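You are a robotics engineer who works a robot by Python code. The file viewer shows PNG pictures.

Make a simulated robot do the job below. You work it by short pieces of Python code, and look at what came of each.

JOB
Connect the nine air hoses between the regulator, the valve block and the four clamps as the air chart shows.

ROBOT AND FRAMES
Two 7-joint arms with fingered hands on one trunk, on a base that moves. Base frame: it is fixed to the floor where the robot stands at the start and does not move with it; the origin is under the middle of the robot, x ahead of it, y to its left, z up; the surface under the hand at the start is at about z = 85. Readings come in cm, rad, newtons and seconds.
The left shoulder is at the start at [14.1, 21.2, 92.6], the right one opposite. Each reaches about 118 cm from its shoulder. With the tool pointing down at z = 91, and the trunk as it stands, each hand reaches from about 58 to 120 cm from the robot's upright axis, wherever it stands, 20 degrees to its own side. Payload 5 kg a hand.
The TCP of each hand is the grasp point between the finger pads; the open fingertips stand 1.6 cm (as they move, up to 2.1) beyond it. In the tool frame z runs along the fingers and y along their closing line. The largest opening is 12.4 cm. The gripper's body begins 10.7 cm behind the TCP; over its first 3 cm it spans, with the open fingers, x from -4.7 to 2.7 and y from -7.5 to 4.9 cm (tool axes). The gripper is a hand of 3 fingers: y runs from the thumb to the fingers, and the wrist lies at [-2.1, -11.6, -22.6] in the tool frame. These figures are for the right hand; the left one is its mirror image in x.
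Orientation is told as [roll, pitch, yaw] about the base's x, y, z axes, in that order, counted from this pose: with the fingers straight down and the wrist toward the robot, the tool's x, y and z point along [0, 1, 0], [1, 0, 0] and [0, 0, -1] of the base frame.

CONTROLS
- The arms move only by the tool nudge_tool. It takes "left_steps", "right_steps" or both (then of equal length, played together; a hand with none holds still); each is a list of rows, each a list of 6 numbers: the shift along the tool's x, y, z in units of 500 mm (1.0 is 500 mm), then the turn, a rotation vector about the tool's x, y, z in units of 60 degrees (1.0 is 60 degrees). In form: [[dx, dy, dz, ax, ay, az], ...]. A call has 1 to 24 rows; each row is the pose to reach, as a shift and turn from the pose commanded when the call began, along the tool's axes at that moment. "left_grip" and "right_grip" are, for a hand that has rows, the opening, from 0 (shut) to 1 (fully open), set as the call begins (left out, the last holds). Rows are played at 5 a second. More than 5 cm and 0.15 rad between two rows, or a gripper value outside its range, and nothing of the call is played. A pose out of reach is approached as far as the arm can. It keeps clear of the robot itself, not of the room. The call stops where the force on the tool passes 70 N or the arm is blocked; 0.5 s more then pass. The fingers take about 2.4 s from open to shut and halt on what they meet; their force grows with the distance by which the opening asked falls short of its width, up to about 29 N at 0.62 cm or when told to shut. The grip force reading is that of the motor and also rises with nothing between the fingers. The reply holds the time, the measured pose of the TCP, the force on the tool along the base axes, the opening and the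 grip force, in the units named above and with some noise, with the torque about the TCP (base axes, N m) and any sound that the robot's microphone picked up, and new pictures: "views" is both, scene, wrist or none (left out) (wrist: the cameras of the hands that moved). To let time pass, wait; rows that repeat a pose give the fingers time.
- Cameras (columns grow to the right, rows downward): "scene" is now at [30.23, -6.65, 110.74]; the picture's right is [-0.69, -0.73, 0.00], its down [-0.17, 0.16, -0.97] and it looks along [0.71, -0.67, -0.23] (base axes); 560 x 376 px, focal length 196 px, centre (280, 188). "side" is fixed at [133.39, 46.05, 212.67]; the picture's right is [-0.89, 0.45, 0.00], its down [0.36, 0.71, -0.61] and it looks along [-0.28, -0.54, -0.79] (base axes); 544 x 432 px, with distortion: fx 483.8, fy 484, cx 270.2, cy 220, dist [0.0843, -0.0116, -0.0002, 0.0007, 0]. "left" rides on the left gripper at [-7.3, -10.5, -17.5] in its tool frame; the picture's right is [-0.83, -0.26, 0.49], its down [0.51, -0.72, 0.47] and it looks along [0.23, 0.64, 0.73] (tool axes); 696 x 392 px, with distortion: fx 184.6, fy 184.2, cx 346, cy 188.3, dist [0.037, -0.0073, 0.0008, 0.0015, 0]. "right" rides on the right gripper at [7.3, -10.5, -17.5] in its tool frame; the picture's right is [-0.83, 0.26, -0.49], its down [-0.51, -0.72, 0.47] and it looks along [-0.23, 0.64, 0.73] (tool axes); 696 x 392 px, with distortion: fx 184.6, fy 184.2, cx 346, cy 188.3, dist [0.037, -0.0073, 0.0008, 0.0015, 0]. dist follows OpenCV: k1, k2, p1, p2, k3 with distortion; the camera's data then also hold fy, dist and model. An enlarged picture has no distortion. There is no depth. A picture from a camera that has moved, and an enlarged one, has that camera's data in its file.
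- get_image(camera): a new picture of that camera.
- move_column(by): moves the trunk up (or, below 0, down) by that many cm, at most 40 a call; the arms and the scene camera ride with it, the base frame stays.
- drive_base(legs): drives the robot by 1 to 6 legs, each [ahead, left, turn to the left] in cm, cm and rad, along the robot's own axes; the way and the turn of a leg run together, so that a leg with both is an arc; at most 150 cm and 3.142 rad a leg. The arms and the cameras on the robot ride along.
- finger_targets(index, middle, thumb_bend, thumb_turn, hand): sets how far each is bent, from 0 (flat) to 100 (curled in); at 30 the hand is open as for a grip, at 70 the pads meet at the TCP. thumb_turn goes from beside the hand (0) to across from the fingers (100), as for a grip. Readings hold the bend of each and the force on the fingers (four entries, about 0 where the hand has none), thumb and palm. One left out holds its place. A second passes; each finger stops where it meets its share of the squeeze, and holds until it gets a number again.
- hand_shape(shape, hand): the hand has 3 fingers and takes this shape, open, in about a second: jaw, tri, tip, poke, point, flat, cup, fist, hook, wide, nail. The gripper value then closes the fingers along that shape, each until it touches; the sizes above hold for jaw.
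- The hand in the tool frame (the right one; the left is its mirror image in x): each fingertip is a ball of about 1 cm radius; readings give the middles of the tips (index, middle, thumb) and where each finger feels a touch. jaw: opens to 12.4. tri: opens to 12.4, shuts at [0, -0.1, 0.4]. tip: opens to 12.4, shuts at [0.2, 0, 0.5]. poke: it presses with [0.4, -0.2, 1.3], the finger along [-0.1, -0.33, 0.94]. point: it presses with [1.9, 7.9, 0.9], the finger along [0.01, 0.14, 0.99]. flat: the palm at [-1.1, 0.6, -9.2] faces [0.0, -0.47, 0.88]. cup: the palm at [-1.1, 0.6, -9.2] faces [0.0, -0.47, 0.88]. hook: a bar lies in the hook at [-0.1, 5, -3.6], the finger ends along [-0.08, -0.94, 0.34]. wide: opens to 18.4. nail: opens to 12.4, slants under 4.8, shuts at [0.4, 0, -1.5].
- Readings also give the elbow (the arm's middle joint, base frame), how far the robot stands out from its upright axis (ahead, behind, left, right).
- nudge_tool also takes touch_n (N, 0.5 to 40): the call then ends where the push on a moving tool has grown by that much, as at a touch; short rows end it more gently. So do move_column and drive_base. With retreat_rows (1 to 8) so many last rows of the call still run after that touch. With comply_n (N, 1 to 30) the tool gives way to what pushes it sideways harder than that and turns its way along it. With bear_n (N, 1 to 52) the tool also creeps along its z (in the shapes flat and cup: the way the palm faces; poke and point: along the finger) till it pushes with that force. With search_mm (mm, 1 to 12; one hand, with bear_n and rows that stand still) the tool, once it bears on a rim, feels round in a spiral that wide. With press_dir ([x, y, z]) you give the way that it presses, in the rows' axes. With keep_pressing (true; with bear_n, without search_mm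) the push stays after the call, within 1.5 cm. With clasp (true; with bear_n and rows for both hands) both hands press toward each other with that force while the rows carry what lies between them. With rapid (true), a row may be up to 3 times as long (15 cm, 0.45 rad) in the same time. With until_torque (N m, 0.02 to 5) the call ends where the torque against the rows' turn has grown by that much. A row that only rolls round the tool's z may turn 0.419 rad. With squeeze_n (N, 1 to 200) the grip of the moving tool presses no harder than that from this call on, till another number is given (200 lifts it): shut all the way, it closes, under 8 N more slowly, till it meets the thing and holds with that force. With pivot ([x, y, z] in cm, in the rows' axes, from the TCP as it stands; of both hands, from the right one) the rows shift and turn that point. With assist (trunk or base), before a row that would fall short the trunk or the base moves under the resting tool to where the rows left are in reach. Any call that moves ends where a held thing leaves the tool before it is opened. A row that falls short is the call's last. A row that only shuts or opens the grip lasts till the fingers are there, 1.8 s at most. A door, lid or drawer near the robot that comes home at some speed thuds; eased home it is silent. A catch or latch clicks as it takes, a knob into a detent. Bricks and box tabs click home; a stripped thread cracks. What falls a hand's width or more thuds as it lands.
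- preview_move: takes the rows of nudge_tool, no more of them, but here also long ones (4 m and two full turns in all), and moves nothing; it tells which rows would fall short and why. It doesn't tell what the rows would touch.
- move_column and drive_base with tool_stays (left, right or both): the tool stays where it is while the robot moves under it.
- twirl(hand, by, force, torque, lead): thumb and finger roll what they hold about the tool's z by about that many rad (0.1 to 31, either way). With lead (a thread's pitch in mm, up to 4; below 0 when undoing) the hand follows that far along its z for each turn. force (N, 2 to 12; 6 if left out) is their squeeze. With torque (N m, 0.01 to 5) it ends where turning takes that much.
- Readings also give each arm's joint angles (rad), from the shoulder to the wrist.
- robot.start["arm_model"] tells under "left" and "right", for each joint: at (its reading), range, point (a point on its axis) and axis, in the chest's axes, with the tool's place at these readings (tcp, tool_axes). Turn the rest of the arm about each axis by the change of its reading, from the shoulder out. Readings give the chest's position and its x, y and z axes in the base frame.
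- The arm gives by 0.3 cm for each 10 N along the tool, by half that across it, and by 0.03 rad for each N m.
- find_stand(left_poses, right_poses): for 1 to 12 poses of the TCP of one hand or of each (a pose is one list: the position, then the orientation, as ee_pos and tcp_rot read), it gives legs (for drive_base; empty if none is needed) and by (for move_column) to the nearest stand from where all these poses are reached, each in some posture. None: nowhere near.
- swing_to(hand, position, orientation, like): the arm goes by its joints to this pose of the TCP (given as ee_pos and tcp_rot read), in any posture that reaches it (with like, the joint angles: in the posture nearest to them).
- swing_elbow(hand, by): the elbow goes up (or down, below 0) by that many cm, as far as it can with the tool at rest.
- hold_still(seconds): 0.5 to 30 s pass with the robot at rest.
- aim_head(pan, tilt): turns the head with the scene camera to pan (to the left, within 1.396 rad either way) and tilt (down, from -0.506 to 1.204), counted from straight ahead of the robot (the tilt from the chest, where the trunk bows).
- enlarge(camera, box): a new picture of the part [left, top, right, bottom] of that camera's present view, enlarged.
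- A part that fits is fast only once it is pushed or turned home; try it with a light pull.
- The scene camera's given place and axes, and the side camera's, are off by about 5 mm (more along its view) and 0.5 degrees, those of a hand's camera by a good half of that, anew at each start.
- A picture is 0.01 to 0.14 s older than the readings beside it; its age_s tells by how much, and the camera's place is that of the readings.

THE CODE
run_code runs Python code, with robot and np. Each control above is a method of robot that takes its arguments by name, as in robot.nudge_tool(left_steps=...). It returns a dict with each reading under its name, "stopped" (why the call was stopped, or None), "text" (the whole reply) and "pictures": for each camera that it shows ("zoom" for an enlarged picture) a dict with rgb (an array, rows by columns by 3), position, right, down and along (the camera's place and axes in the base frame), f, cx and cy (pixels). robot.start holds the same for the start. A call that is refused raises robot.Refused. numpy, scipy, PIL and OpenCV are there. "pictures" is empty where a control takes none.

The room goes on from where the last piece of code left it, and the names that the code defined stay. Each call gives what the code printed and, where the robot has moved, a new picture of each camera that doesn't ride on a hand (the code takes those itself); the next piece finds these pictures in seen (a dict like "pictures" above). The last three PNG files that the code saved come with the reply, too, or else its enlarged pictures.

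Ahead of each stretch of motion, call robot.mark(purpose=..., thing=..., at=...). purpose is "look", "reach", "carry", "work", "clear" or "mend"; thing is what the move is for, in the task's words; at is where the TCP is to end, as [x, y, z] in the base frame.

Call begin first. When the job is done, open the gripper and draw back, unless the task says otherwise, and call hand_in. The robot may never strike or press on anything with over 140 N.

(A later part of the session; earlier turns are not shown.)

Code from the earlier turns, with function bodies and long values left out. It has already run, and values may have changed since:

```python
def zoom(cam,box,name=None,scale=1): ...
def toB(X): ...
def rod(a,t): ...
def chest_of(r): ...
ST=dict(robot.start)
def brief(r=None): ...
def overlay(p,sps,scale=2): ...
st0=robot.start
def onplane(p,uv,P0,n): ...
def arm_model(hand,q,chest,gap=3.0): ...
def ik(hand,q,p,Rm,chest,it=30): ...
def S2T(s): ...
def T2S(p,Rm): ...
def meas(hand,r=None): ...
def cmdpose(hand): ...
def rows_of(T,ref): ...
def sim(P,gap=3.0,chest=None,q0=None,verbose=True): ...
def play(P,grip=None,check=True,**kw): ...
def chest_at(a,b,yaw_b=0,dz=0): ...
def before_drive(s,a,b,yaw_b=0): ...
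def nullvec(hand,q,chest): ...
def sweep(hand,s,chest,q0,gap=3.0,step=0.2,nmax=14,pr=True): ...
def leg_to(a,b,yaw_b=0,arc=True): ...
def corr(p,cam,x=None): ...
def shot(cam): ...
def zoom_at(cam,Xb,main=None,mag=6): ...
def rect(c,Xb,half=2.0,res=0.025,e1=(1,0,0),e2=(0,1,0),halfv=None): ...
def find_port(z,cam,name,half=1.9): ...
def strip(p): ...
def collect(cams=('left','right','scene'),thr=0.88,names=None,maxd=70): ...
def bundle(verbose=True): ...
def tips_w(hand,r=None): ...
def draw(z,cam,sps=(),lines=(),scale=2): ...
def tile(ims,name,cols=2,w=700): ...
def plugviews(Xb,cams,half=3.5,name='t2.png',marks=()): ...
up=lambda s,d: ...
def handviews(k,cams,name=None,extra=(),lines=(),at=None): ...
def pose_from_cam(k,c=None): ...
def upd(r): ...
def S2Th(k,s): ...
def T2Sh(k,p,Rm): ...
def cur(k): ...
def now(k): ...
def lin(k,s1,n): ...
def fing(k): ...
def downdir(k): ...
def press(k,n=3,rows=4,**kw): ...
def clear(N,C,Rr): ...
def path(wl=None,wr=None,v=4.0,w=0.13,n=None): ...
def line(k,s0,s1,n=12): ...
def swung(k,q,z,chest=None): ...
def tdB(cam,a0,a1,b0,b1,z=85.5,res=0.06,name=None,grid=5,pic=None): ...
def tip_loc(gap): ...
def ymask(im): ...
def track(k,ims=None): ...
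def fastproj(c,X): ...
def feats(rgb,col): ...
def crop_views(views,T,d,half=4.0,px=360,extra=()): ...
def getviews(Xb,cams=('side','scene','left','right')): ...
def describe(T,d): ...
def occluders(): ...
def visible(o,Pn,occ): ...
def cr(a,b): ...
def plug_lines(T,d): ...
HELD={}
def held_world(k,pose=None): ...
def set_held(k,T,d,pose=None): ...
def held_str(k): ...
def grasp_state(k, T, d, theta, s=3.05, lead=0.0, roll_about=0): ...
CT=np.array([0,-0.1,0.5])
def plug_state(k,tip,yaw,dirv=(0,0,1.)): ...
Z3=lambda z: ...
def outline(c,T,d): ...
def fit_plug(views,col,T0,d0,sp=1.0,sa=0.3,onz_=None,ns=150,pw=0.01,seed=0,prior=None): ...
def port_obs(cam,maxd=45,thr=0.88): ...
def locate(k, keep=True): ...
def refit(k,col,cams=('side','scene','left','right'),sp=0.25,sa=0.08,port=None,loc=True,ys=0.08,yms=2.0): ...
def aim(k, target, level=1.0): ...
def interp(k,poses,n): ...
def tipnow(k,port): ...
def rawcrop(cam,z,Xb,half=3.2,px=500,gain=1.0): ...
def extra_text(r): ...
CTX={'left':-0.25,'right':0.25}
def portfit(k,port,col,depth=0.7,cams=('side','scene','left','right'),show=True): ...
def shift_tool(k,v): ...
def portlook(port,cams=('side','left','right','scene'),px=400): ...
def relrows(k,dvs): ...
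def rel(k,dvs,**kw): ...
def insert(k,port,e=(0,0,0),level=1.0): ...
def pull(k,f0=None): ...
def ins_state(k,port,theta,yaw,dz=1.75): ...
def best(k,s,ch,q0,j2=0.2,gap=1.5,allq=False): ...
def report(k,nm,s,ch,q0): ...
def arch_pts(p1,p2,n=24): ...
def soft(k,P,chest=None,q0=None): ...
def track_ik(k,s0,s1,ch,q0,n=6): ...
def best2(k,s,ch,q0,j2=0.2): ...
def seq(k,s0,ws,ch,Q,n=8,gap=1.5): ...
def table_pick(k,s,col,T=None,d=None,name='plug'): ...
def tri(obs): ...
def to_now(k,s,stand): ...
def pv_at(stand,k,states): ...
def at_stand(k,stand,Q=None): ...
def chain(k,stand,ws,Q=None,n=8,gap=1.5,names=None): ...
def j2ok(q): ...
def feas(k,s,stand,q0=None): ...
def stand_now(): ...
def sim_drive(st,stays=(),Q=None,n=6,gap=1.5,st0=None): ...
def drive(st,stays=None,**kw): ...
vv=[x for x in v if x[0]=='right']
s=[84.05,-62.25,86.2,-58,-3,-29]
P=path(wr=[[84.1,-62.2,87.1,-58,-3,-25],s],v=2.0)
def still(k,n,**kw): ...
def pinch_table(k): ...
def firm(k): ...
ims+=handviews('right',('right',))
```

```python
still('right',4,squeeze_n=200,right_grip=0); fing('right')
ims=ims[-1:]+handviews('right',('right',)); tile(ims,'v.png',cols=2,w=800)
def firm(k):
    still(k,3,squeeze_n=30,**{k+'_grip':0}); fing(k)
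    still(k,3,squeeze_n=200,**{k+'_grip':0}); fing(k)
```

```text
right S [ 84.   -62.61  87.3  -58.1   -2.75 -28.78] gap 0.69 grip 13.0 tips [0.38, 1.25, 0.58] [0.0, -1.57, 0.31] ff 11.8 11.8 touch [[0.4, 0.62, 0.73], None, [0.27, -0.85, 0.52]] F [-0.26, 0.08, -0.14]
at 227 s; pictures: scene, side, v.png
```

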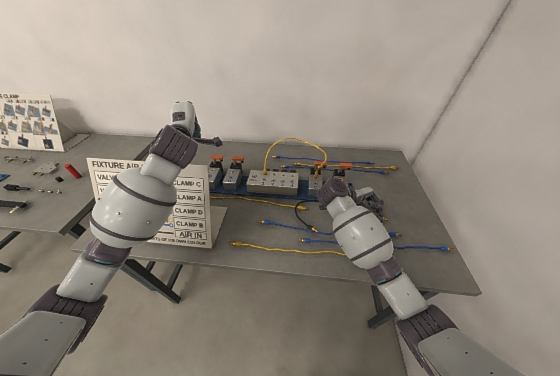

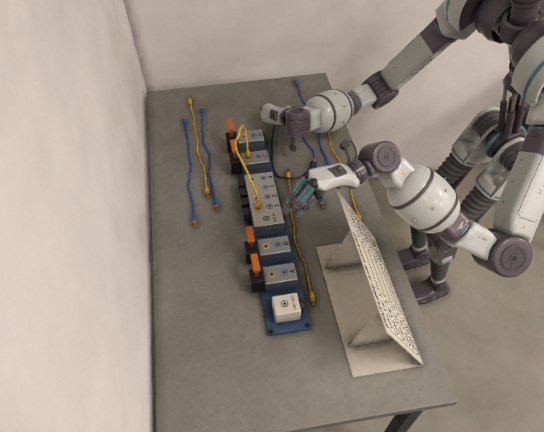

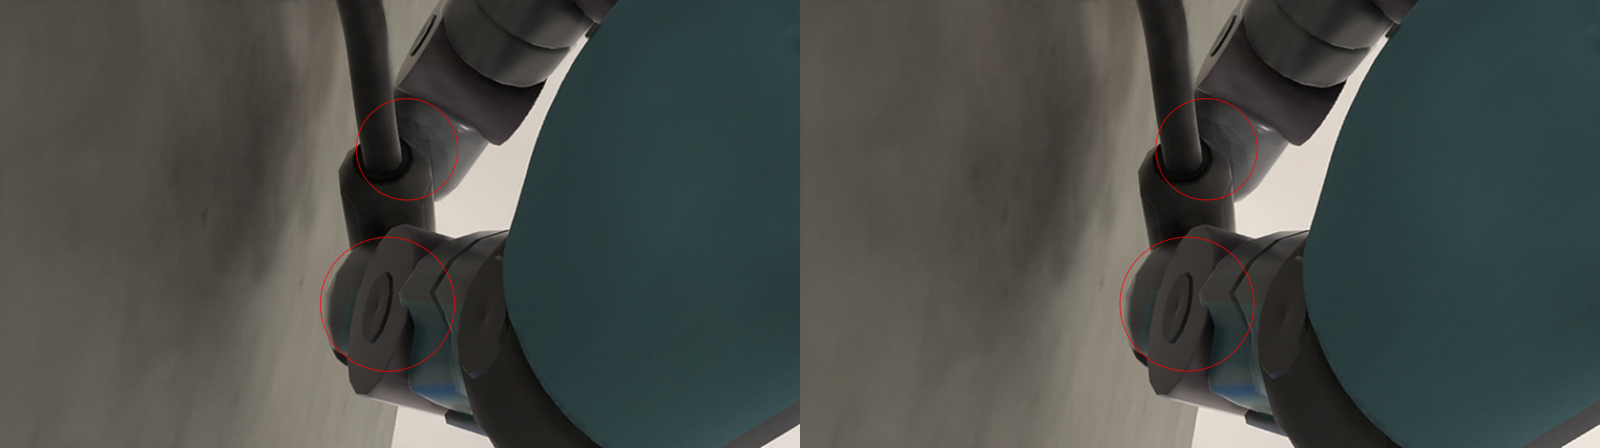

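```python
import linecache
keys=[k for k in linecache.cache if not k.endswith('.py')]
print(len(keys),keys[:3],keys[-3:])
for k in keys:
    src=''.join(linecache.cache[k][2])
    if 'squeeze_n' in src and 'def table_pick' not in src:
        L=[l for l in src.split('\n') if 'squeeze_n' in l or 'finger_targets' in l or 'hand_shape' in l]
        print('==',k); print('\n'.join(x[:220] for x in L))
print({k:st0[k] for k in st0 if 'grip' in k or 'time' in k or 'shape' in k})
```

```text
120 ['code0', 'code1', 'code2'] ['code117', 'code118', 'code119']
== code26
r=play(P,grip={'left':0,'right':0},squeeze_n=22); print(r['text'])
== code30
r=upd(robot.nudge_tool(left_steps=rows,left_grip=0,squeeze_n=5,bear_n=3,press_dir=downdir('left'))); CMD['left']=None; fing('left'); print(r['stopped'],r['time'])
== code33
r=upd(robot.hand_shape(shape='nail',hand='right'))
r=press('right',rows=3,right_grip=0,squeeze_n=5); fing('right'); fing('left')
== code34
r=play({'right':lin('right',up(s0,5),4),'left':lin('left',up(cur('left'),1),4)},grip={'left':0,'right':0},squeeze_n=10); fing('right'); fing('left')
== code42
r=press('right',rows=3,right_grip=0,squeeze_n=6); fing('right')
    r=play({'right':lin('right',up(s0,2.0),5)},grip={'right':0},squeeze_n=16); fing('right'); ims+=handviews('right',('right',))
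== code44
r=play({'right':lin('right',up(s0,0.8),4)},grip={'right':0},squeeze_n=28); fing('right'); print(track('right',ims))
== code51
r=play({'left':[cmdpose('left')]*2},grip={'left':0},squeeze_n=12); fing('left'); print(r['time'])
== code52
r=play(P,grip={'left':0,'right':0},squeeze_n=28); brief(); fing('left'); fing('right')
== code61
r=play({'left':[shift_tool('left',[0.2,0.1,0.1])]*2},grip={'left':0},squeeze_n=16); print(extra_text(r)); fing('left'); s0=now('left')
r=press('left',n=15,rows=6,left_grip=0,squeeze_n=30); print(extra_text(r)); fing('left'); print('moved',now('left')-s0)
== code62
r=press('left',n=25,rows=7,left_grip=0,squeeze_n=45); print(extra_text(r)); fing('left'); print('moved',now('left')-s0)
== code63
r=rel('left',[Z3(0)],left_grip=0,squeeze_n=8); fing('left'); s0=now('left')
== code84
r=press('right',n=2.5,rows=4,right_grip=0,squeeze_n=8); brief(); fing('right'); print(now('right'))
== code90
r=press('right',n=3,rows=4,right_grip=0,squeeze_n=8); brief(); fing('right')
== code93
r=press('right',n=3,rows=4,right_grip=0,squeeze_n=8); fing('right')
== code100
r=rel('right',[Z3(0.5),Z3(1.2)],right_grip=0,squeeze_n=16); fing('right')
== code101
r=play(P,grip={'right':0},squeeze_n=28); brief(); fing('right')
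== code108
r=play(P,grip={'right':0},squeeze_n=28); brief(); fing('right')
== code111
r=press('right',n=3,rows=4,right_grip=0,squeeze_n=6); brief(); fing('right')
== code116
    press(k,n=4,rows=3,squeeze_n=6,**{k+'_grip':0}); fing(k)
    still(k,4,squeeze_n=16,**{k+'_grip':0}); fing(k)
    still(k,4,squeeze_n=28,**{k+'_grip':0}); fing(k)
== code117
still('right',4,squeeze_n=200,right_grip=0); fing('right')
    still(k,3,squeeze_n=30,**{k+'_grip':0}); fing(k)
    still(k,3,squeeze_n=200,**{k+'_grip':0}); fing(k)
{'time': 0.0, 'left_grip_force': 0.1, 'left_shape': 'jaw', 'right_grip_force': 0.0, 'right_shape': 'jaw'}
at 227 s; pictures: none, as the robot has not moved
```

```python
robot.mark(purpose='mend',thing='black hose plug, firmer pinch',at=ST['right_ee_pos'])
still('right',2,right_grip=0.04,squeeze_n=28); fing('right')
still('right',3,right_grip=0,squeeze_n=28); fing('right')
ims=ims[-1:]+handviews('right',('right',)); tile(ims,'v.png',cols=2,w=800)
```

```text
right S [ 84.   -62.61  87.3  -58.1   -2.75 -28.78] gap 0.66 grip 4.0 tips [0.3, 1.43, 0.57] [0.1, -1.71, 0.26] ff 5.2 5.6 touch [[0.31, 0.59, 0.69], None, [0.32, -0.88, 0.61]] F [0.16, 0.03, -0.44]
right S [ 83.99 -62.61  87.3  -58.1   -2.75 -28.78] gap 0.71 grip 12.8 tips [0.36, 1.17, 0.55] [0.06, -1.64, 0.24] ff 11.6 11.4 touch [[0.56, 0.64, 0.64], None, [0.3, -0.85, 0.55]] F [-0.04, 0.02, -0.2]
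at 229 s; pictures: scene, side, v.png
```

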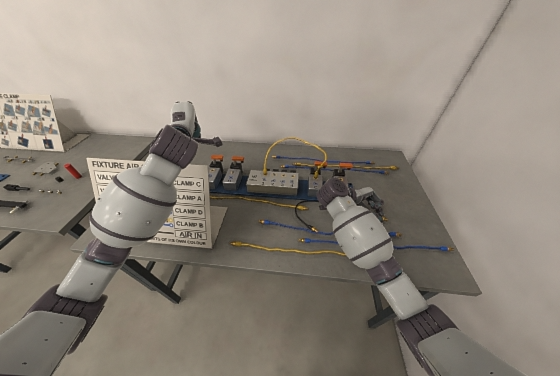

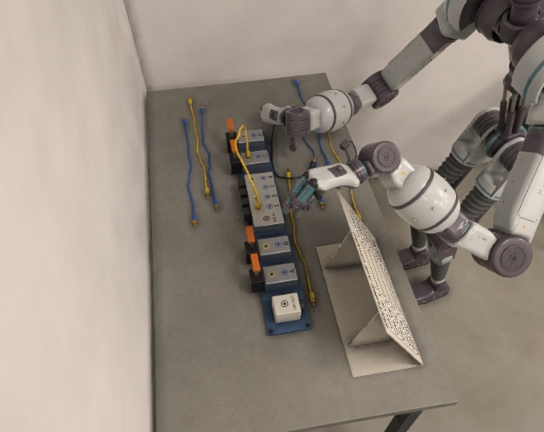

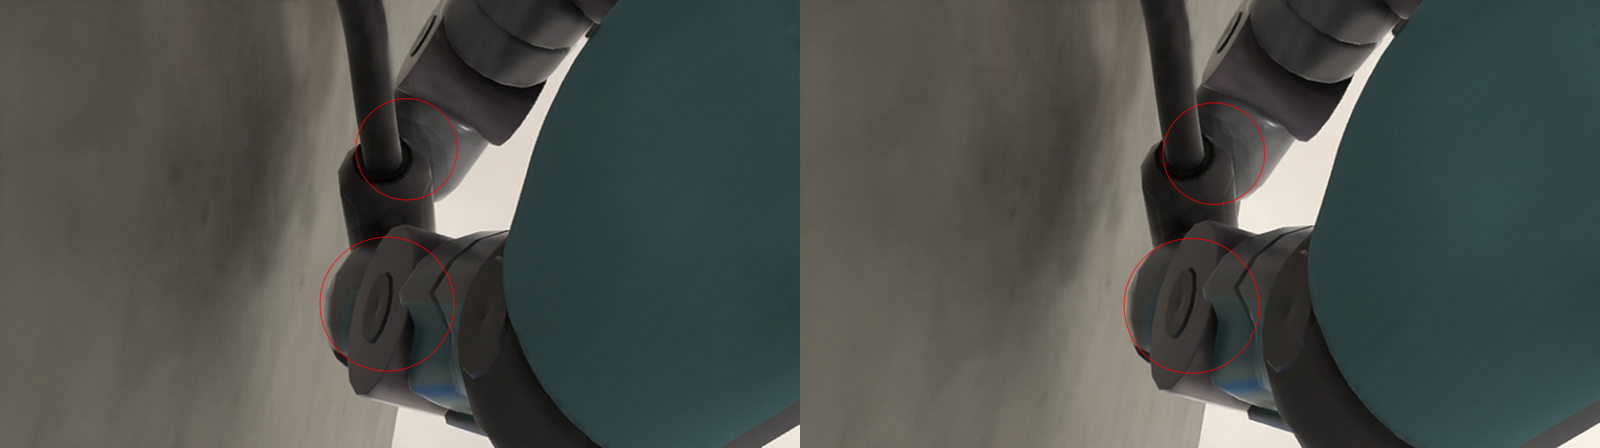

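```python
rel('right',[Z3(-0.7),Z3(-1.3),Z3(-1.5)]); fing('right')
still('right',1,right_grip=0.14); fing('right')
press('right',n=2.5,rows=4,right_grip=0,squeeze_n=10); fing('right')
ims=handviews('right',('right',))
rel('right',[Z3(0.15),Z3(0.35)]); fing('right')
rel('right',[Z3(0.5),Z3(1.1)]); fing('right')
ims+=handviews('right',('right',)); tile(ims,'v.png',cols=2,w=800)
```

```text
right S [ 84.   -62.45  85.99 -58.21  -2.92 -28.89] gap 0.71 grip 22.4 tips [0.36, 1.17, 0.55] [0.0, -1.61, 0.23] ff 18.1 14.0 touch [[0.54, 0.78, 0.9], None, [0.28, -0.79, 0.53]] F [0.7, 0.6, 6.2]
right S [ 84.01 -62.45  85.97 -58.1   -2.81 -28.78] gap 1.91 grip 0.0 tips [0.21, 1.9, 0.48] [0.02, -1.98, 0.33] ff 0.0 0.0 touch None F [-0.09, 0.02, 0.28]
right S [ 84.03 -62.51  85.9  -58.1   -2.81 -28.78] gap 1.17 grip 10.6 tips [0.24, 1.43, 0.56] [-0.12, -1.56, 0.3] ff 9.1 8.4 touch [[0.38, 0.7, 0.54], None, [0.19, -0.63, 0.48]] F [0.05, -0.42, 3.14]
right S [ 84.03 -62.55  86.02 -57.98  -2.64 -28.89] gap 1.16 grip 9.8 tips [0.24, 1.43, 0.56] [0.01, -1.47, 0.33] ff 7.9 8.1 touch [[0.38, 0.65, 0.55], None, [0.29, -0.7, 0.45]] F [0.0, 0.1, 0.1]
right S [ 84.04 -62.71  87.39 -57.98  -2.64 -28.89] gap 1.17 grip 9.9 tips [0.24, 1.43, 0.56] [0.11, -1.54, 0.33] ff 8.1 8.3 touch [[0.41, 0.66, 0.54], None, [0.32, -0.7, 0.53]] F [0.7, -0.2, 0.0]
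at 236 s; pictures: scene, side, v.png
```

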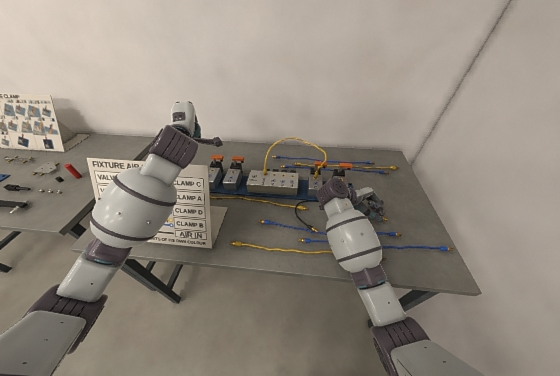

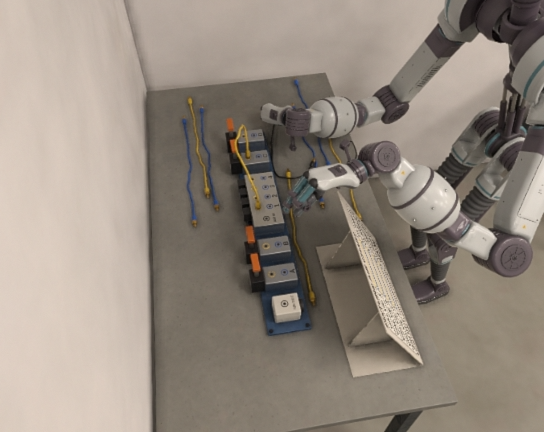

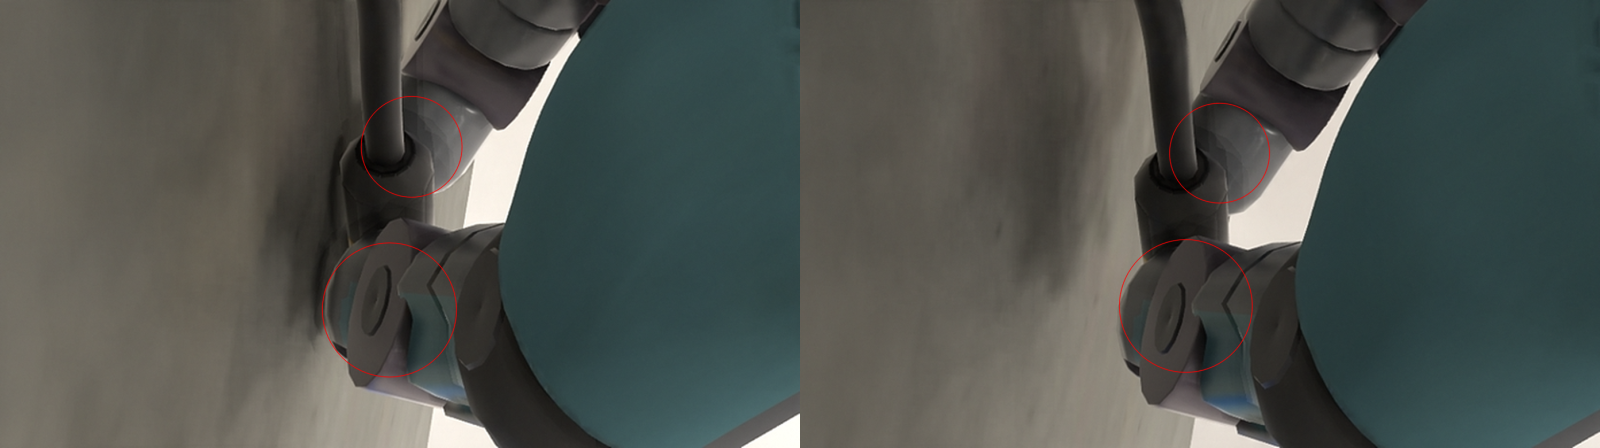

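```python
still('right',3,right_grip=0,squeeze_n=18); fing('right')
still('right',3,right_grip=0,squeeze_n=28); fing('right')
ims=ims[-1:]+handviews('right',('right',)); tile(ims,'v.png',cols=2,w=800)
```

```text
right S [ 84.06 -62.69  87.38 -58.16  -2.75 -28.83] gap 1.06 grip 17.9 tips [0.24, 1.43, 0.56] [0.11, -1.43, 0.35] ff 14.4 14.8 touch [[0.41, 0.74, 0.44], None, [0.29, -0.66, 0.4]] F [0.04, -0.02, -0.21]
right S [ 84.06 -62.69  87.39 -58.16  -2.86 -28.83] gap 0.9 grip 28.3 tips [0.4, 1.26, 0.51] [-0.01, -1.43, 0.31] ff 23.5 22.6 touch [[0.55, 0.61, 0.55], None, [0.32, -0.61, 0.42]] F [0.01, -0.19, -0.43]
at 237 s; pictures: scene, side, v.png
```

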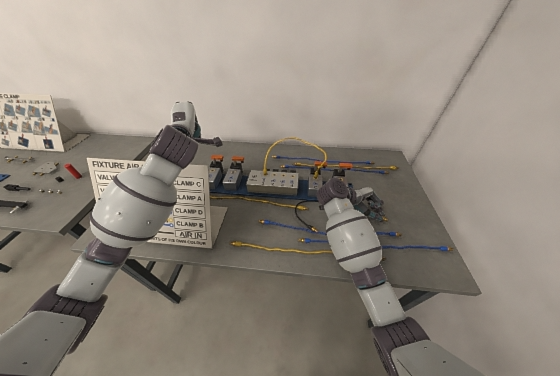

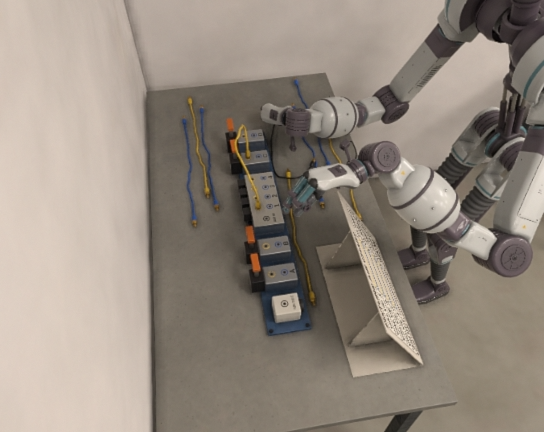

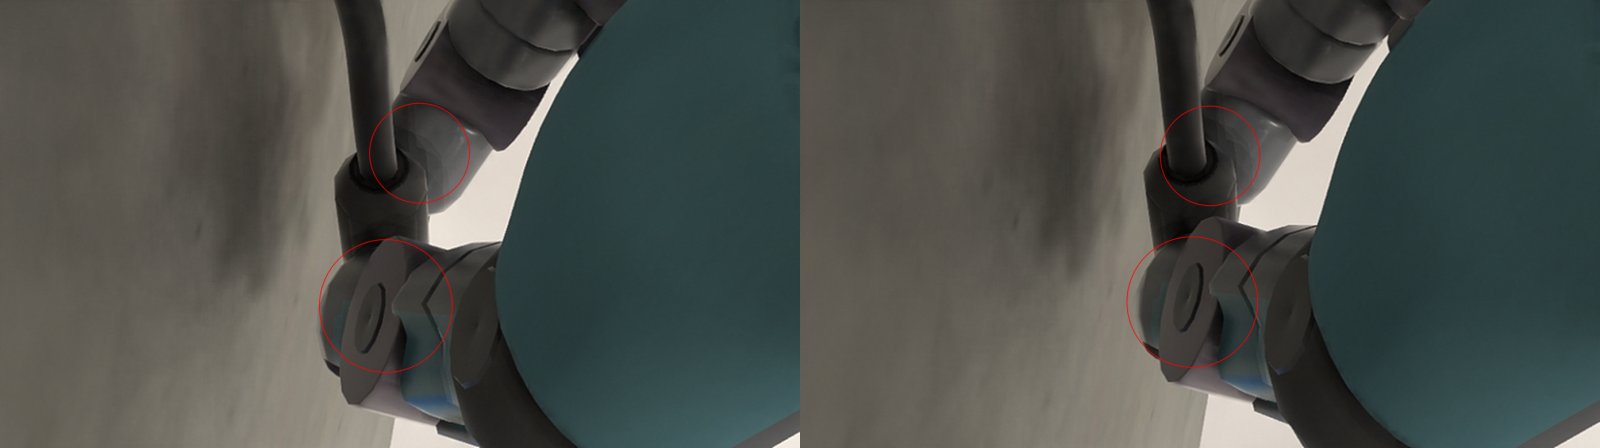

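```python
def held_nom(k,theta,s=3.0):
    sx=1 if k=='right' else -1; d=np.array([sx*np.cos(np.radians(theta)),0,-np.sin(np.radians(theta))]); HELD[k]=(CT+np.array([CTX[k],0,0])-s*d,d)
held_nom('right',57)
ws=[[85,-61,98,-52,-5,-22],[87,-55,116,-35,-22,-12],[89,-46,129,-18,-36,-8],[89,-40,131,-12,-40,-8]]
P=path(wr=ws,v=3.0); Q=sim(P,gap=0.8); print(robot.preview_move(right_steps=rows_of(P['right'][-24:],cmdpose('right')))['text'][:100])
```

```text
sim right N 19 | near 2.2 fa19 table 0 | chart 34.4 wr2 4 | ikerr 0.00 lim 0.14 q [ 0.94 -0.04 -0.26  2.29 -0.59 -1.7   0.06] elbow [ 56.51 -43.46  98.97]
 arms apart 21.8 cam cam 18
every row is in reach
right fingertips at the last pose, as now bent (base frame): [[74.5, -64.7, 13
at 237 s; pictures: scene, side
```

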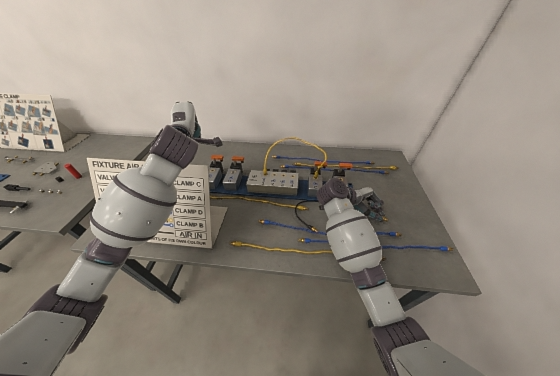

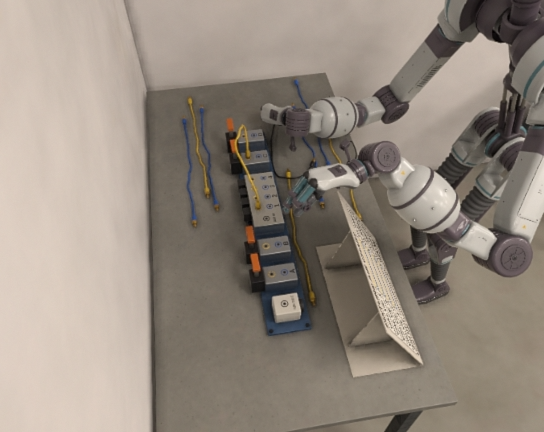

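```python
ws=[[85,-61,98,-54,-4,-22],[87,-55,116,-40,-16,-10],[89,-47,127,-26,-27,-5],[89,-42,129,-22,-30,-5]]
P=path(wr=ws,v=3.0); Q=sim(P,gap=0.8)
robot.mark(purpose='carry',thing='black hose',at=P['right'][-1][0].tolist())
r=play(P); brief(); fing('right')
ims=handviews('right',('right','side')); ims.append(np.asarray(zoom('scene',[220,140,360,260])['rgb']).astype(np.uint8)); ims.append(np.asarray(zoom('side',[250,110,370,230])['rgb']).astype(np.uint8)); tile(ims,'v.png',cols=2,w=750)
```

```text
sim right N 18 | near 2.2 fa19 table 0 | chart 34.0 wr2 4 | ikerr 0.00 lim 0.12 q [ 0.99 -0.03 -0.26  2.22 -0.64 -1.84 -0.09] elbow [ 58.26 -43.68 100.61]
 arms apart 21.3 cam cam 17
t 241.3 stopped None base [9.38, -33.08, -0.194] chest [10.76, -33.41, 134.55] bow 15.2
  left tcpB [ 94.67   8.62 116.53] F [0.7, 0.0, 0.4] gap 2.53 grip 0.0 elbowB [ 38.72  20.7  100.54] q [ 0.76  0.6  -0.37  2.07 -0.2  -1.19  0.89]
  right tcpB [ 88.93 -42.01 129.66] F [0.5, -0.2, 0.1] gap 0.89 grip 28.3 elbowB [ 58.13 -43.53 101.02] q [ 0.99 -0.04 -0.25  2.21 -0.64 -1.84 -0.1 ]
right S [ 89.12 -41.98 129.13 -22.17 -29.97  -5.06] gap 0.89 grip 28.3 tips [0.3, 1.28, 0.5] [0.16, -1.43, 0.29] ff 23.9 25.0 touch [[0.39, 0.58, 0.43], None, [0.3, -0.62, 0.44]] F [0.5, -0.2, 0.1]
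at 243 s; pictures: scene, side, v.png
```

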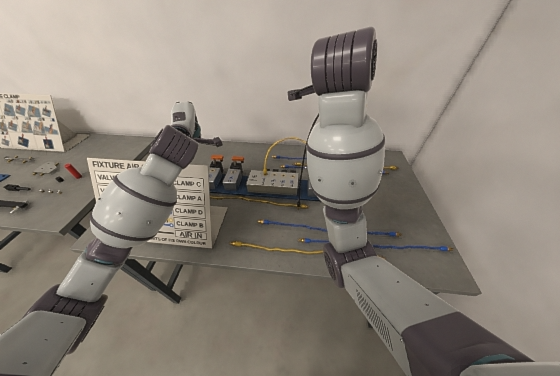

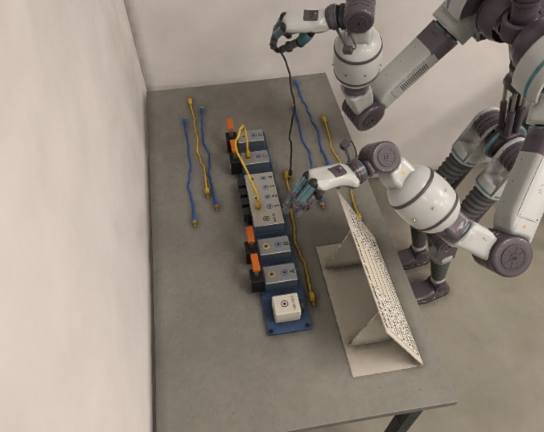

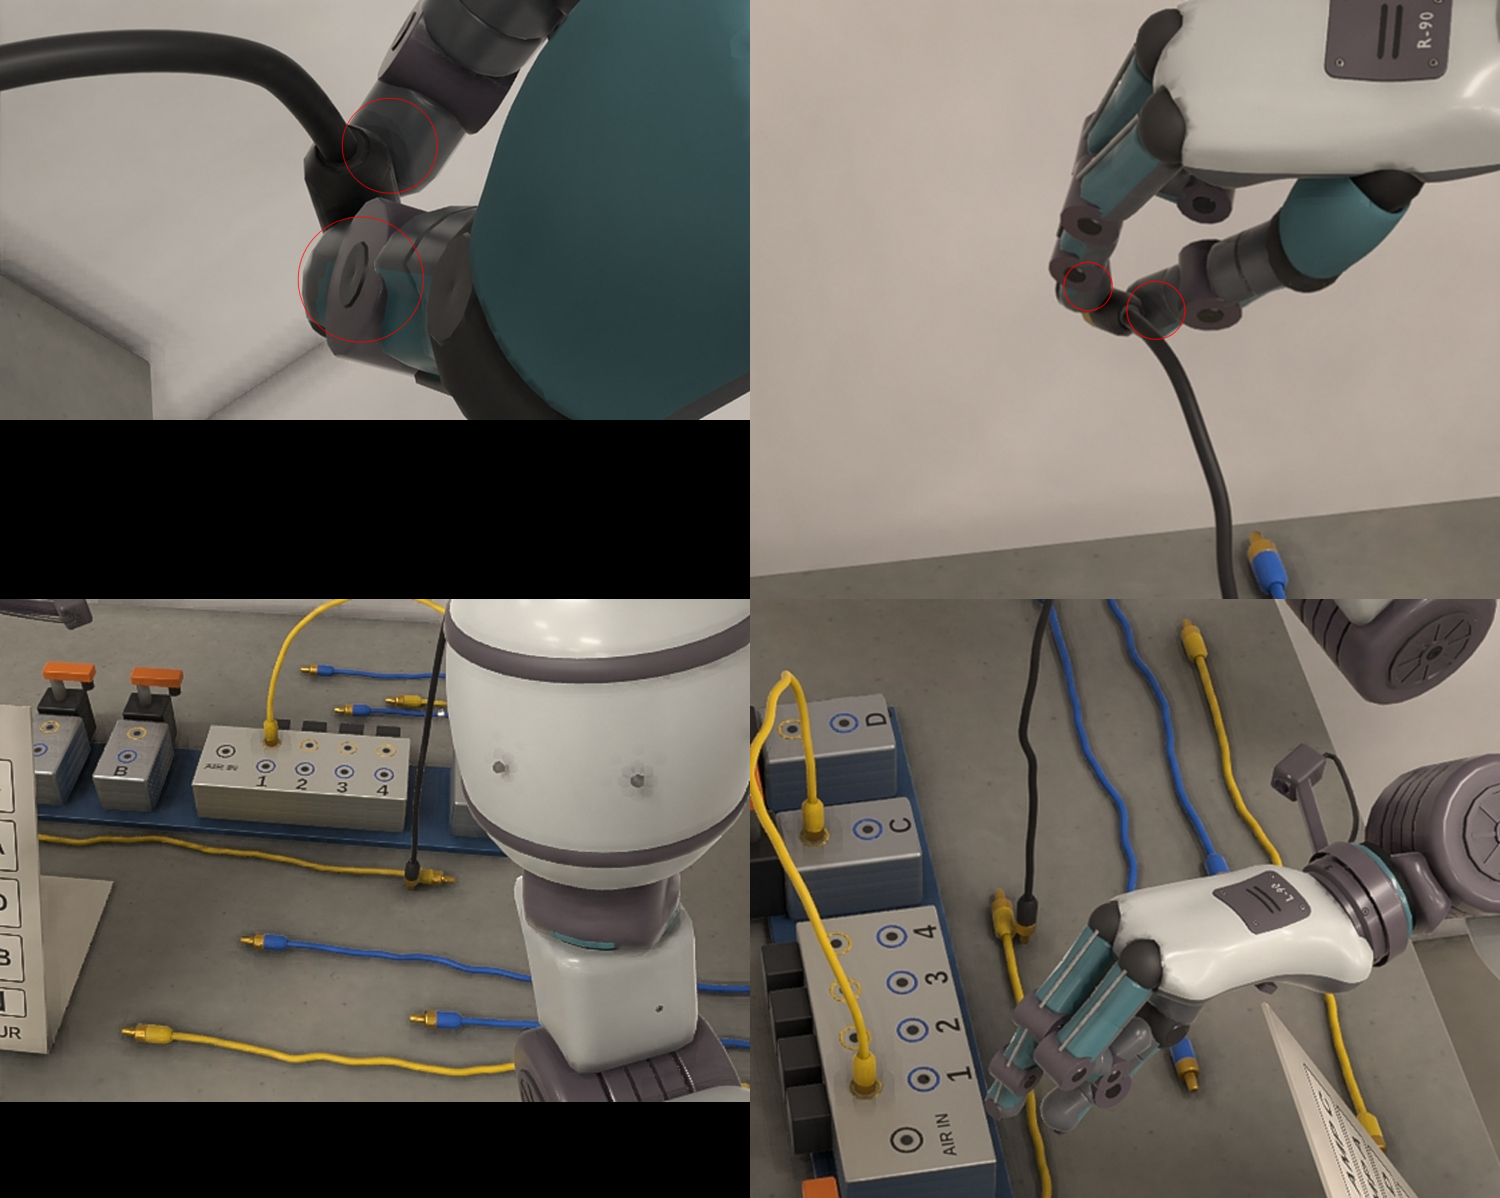

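```python
sa,sb=shot('side'),shot('scene')
X,e=tri([('side',sa,(294.3,176.5)),('scene',sb,(297,207.3))]); print(X,e)
v=getviews(X+Z3(0.5),('side','scene'))
T,d,sc=fit_plug(v,'k',np.array([X[0],X[1],85.05]),np.array([0,-0.05,1.]),sp=0.5,sa=0.15,ns=250); print(describe(T,d),sc); ims=crop_views(v,T,d,px=450); tile(ims,'v.png',cols=2,w=500)
K2=(T,d)
def stand_grasp(k,T,d,theta,yaw,s=3.05):
    old=HELD.get(k); held_nom(k,theta,s); st=plug_state(k,T,yaw,d)
    if old is not None: HELD[k]=old
    return st
def back(k,s,dist,side=0):
    p,Rm=S2Th(k,np.array(s,float)); sx=1 if k=='right' else -1
    return np.r_[s[:3]+toB(Rm@np.array([-sx*side,0,-dist])),s[3:]]
g=stand_grasp('left',T,d,62,25); print(g)
P=path(wl=[[90,-6,116,-12,-34,25],[84,-19,104,-24,-12,25],back('left',g,5,1.5)],v=3.8); Q=sim(P,gap=2.8)
Q=sim({'left':line('left',back('left',g,5,1.5),g,4)},gap=2.8,q0=Q)
```

```text
[ 85.39 -29.14  87.12] [0.31 0.31]
tip [ 85.41 -29.58  84.56] dir [-0.06  0.12  0.99] elev 82.2 az 115.8 side 0.11/0.72 scene 0.05/0.72
[ 85.23 -29.21  87.59 -35.78  -0.1   25.01]
 sim left N 14 | near 6.1 PIP valve 13 | chart 6.2 tMCP 2 | ikerr 0.00 lim 0.27 q [ 0.46  0.2  -0.47  2.04  0.09 -1.27  1.12] elbow [31.12  1.53 88.31]
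 arms apart 3.6 cam fa19 8
 sim left N 4 | near 3.6 PIP valve 3 | chart 10.8 fa14 0 | ikerr 0.00 lim 0.49 q [ 0.47  0.14 -0.52  1.94  0.02 -1.2   1.14] elbow [31.87 -1.31 88.03]
 arms apart 6.5 cam fa33 3
at 246 s; pictures: v.png
```

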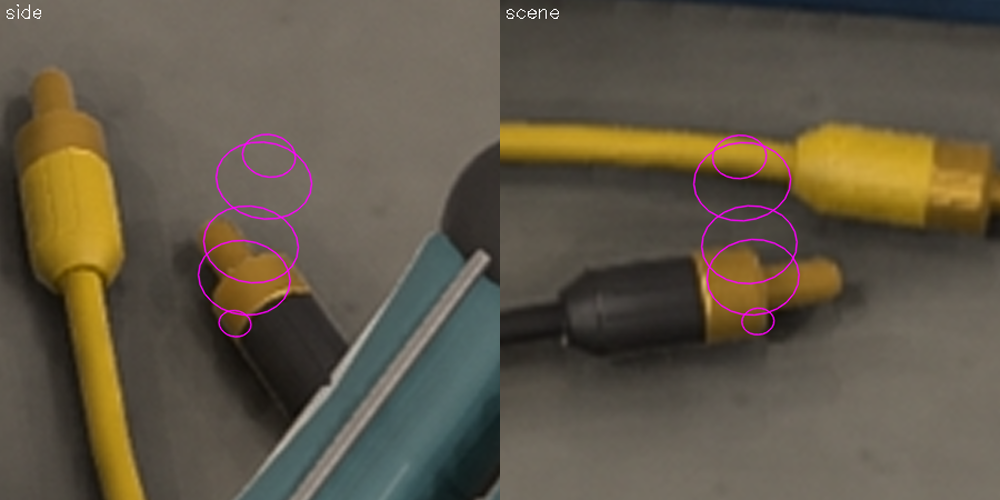

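```python
ims=handviews('right',('right',)); 
ims.append(tdB('scene',58,104,-60,0,res=0.06)); ims.append(tdB('side',58,104,-60,0,res=0.06))
ims.append(np.asarray(zoom('scene',[220,150,360,270])['rgb']).astype(np.uint8))
tile(ims,'v.png',cols=2,w=900)
r=robot.get_image(camera='side'); print({k:v for k,v in r.items() if k not in('pictures',)})
```

```text
{'stopped': None, 'text': 'taken', 'taken': ''}
at 246 s; pictures: v.png
```

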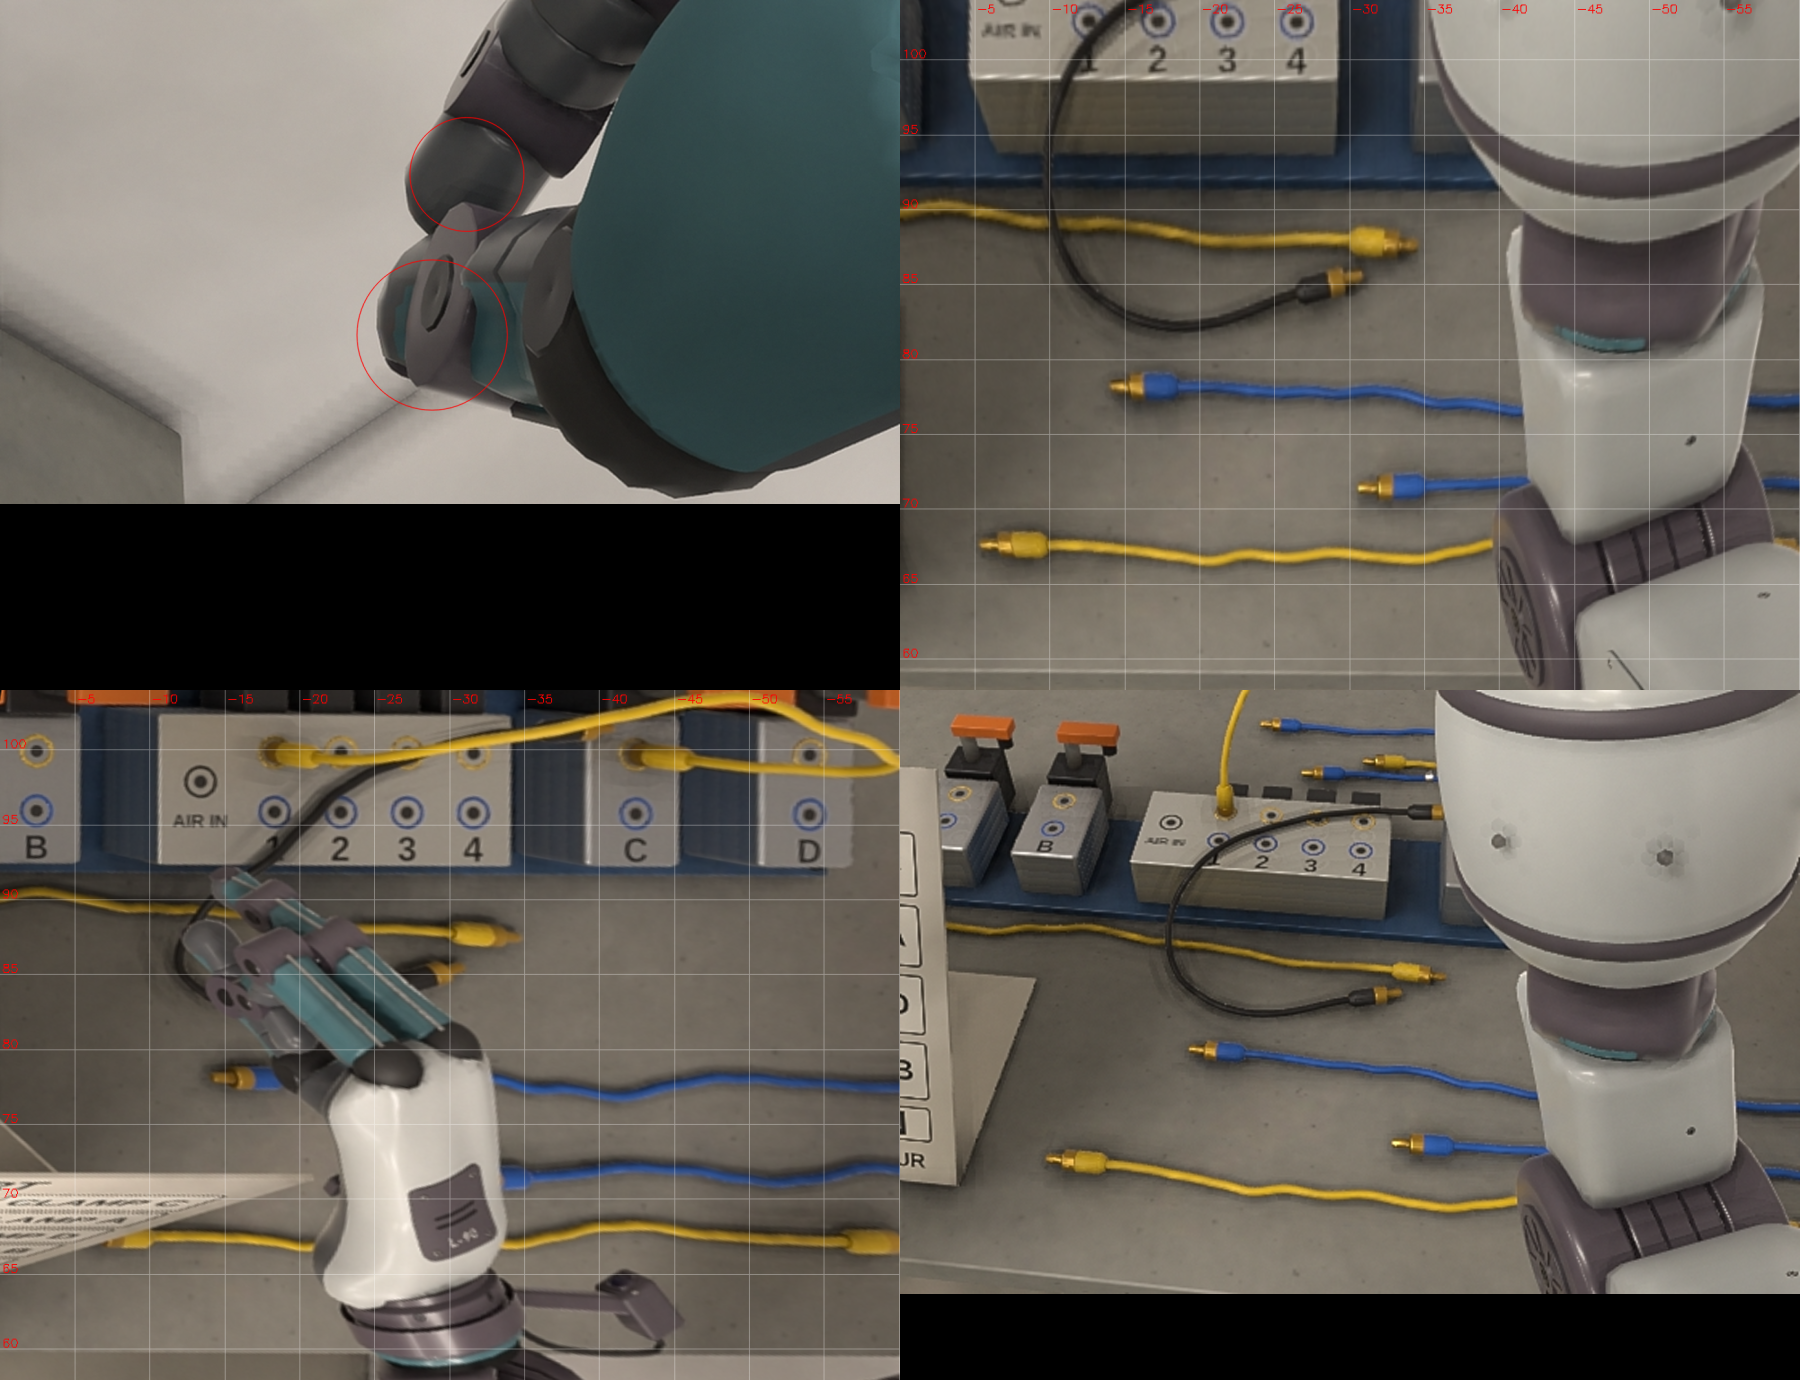

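```python
sa,sb=shot('side'),shot('scene')
za=zoom('side',[230,135,290,185]); zb=zoom('scene',[280,155,325,185])
ims=[np.asarray(z['rgb']).astype(np.uint8) for z in (za,zb)]
v=getviews(np.array([101.2,-31,92]),('side','scene','left','right')); print([c for c,_ in v])
T,d,sc=fit_plug(v,'k',np.array([101.5,-34,91.8]),np.array([0,1.,0]),sp=0.8,sa=0.15,ns=300); print(describe(T,d),sc); ims+=crop_views(v,T,d,px=450); tile(ims,'v.png',cols=3,w=620)
```

```text
['side', 'scene', 'right']
tip [101.82 -34.69  91.62] dir [-0.18  0.97  0.15] elev 8.9 az 100.7 side 0.02/0.75 scene 0.20/0.60 right 0.38/0.85
at 246 s; pictures: v.png
```

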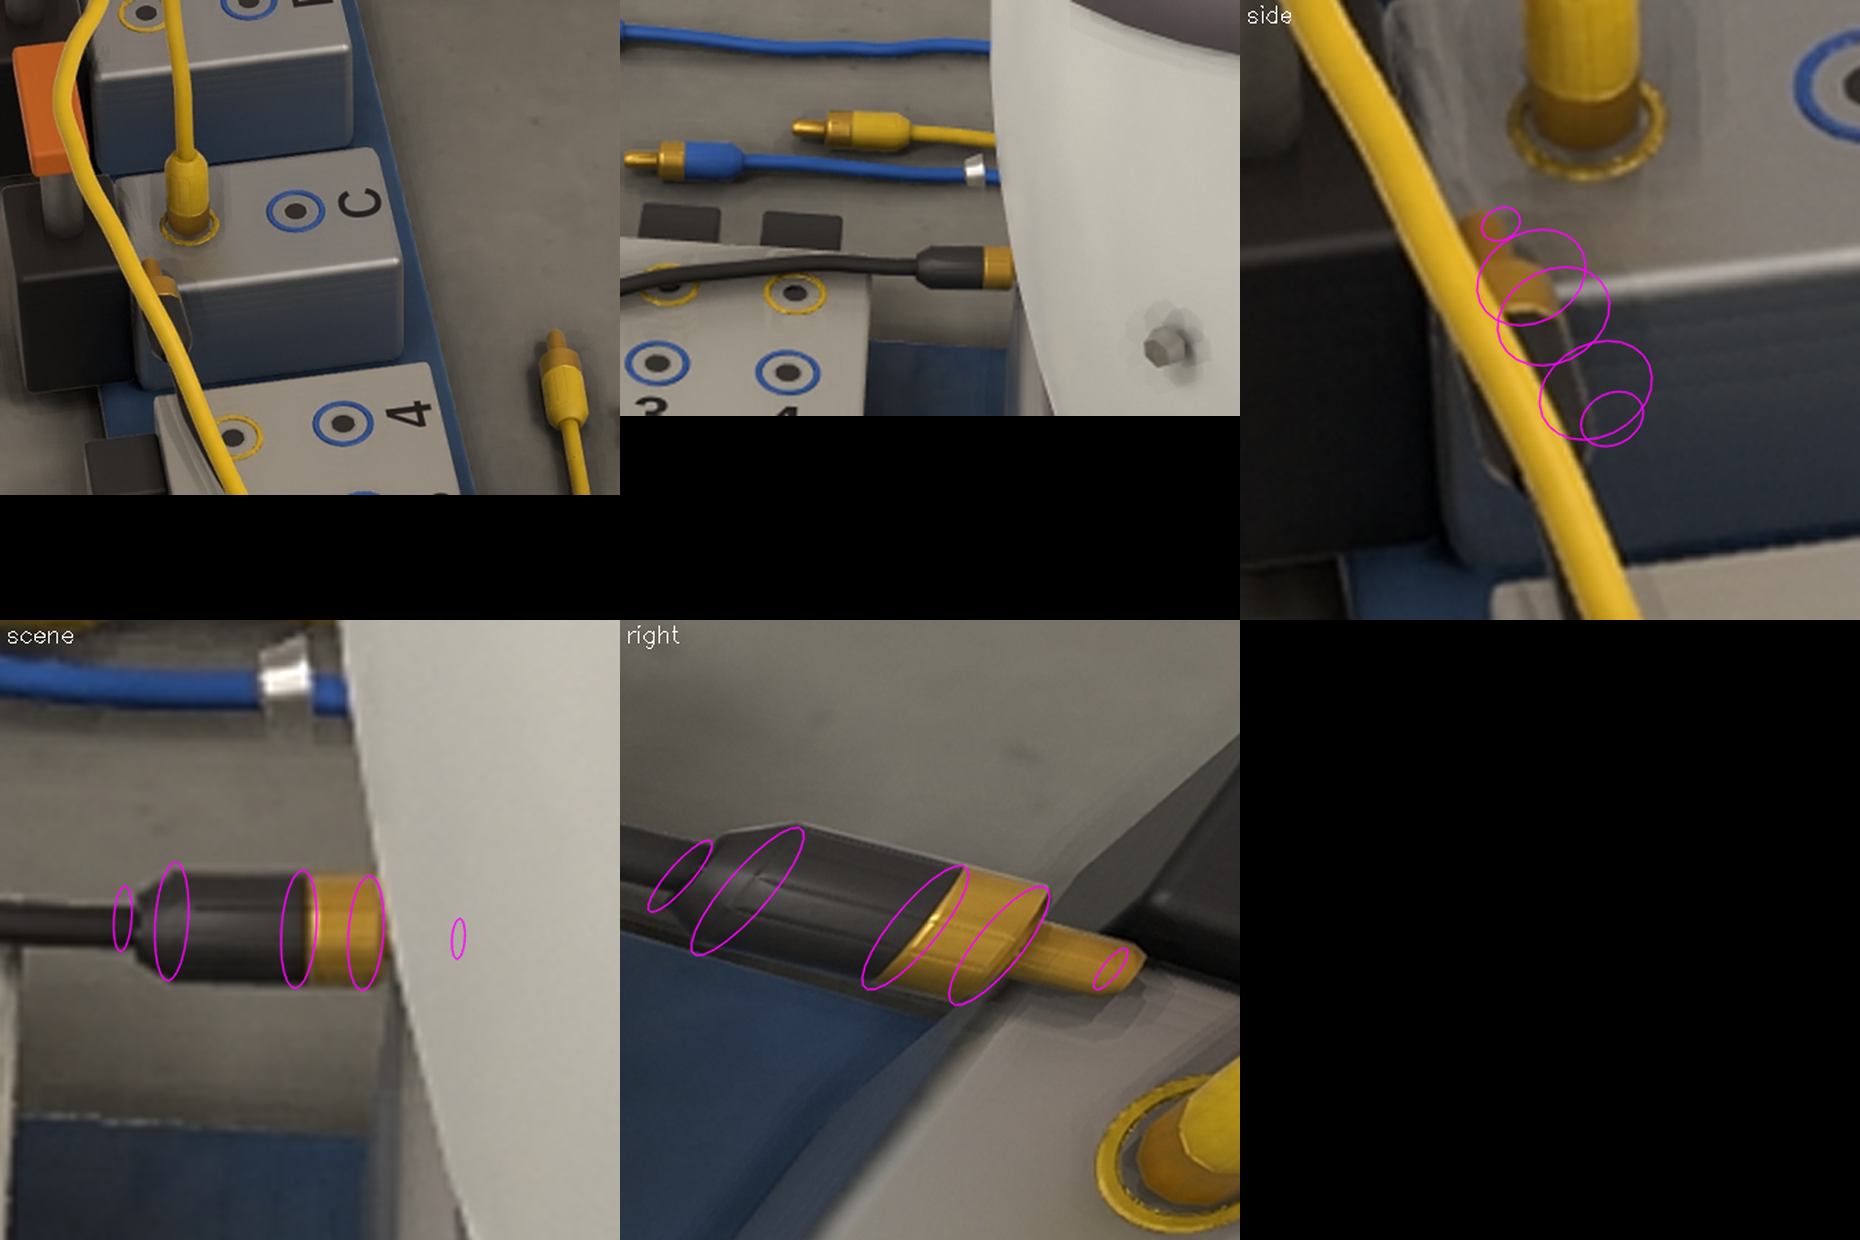

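```python
T,d,sc=fit_plug(v,'k',np.array([102.1,-34.9,91.5]),np.array([-0.08,1.,0.0]),sp=0.3,sa=0.06,ns=200,pw=0.01); print(describe(T,d),sc); tile(crop_views(v,T,d,px=450),'v.png',cols=3,w=550)
K1=(T,d); g=grasp_state('right',T,d,60,s=3.0); print(g)
ws=[[87,-40,116,-35,-22,-2],[88,-34.5,100,-54,-6,2],up(g,2.8)+np.array([-7,0,0.6,0,0,0]),up(g,2.8)]
P=path(wr=ws,v=3.5); Q=sim(P,gap=2.6); soft('right',P)
Q=sim({'right':line('right',up(g,2.8),g,3)},gap=2.6,q0=Q)
```

```text
tip [101.77 -34.83  91.72] dir [-0.09  1.    0.  ] elev 0.2 az 95.1 side 0.01/0.82 scene 0.20/0.58 right 0.40/0.85
[101.51 -31.84  91.73 -59.75   0.     5.13]
 sim right N 15 | near 3.1 tip postC 13 | chart 8.3 wr2 11 | ikerr 0.00 lim 0.17 q [ 0.92 -0.06 -0.58  1.3  -0.84 -1.61  0.02] elbow [ 54.99 -41.51  98.07]
 arms apart 6.8 cam wr1 10
  arches right 2.1 palm2 1y-Cy 14
 sim right N 3 | near 1.6 imid sol 2 | chart 11.3 wr2 0 | ikerr 0.00 lim 0.34 q [ 0.91 -0.06 -0.58  1.26 -0.84 -1.58  0.06] elbow [ 54.4  -41.54  97.57]
 arms apart 11.7 cam wr1 0
at 246 s; pictures: v.png
```

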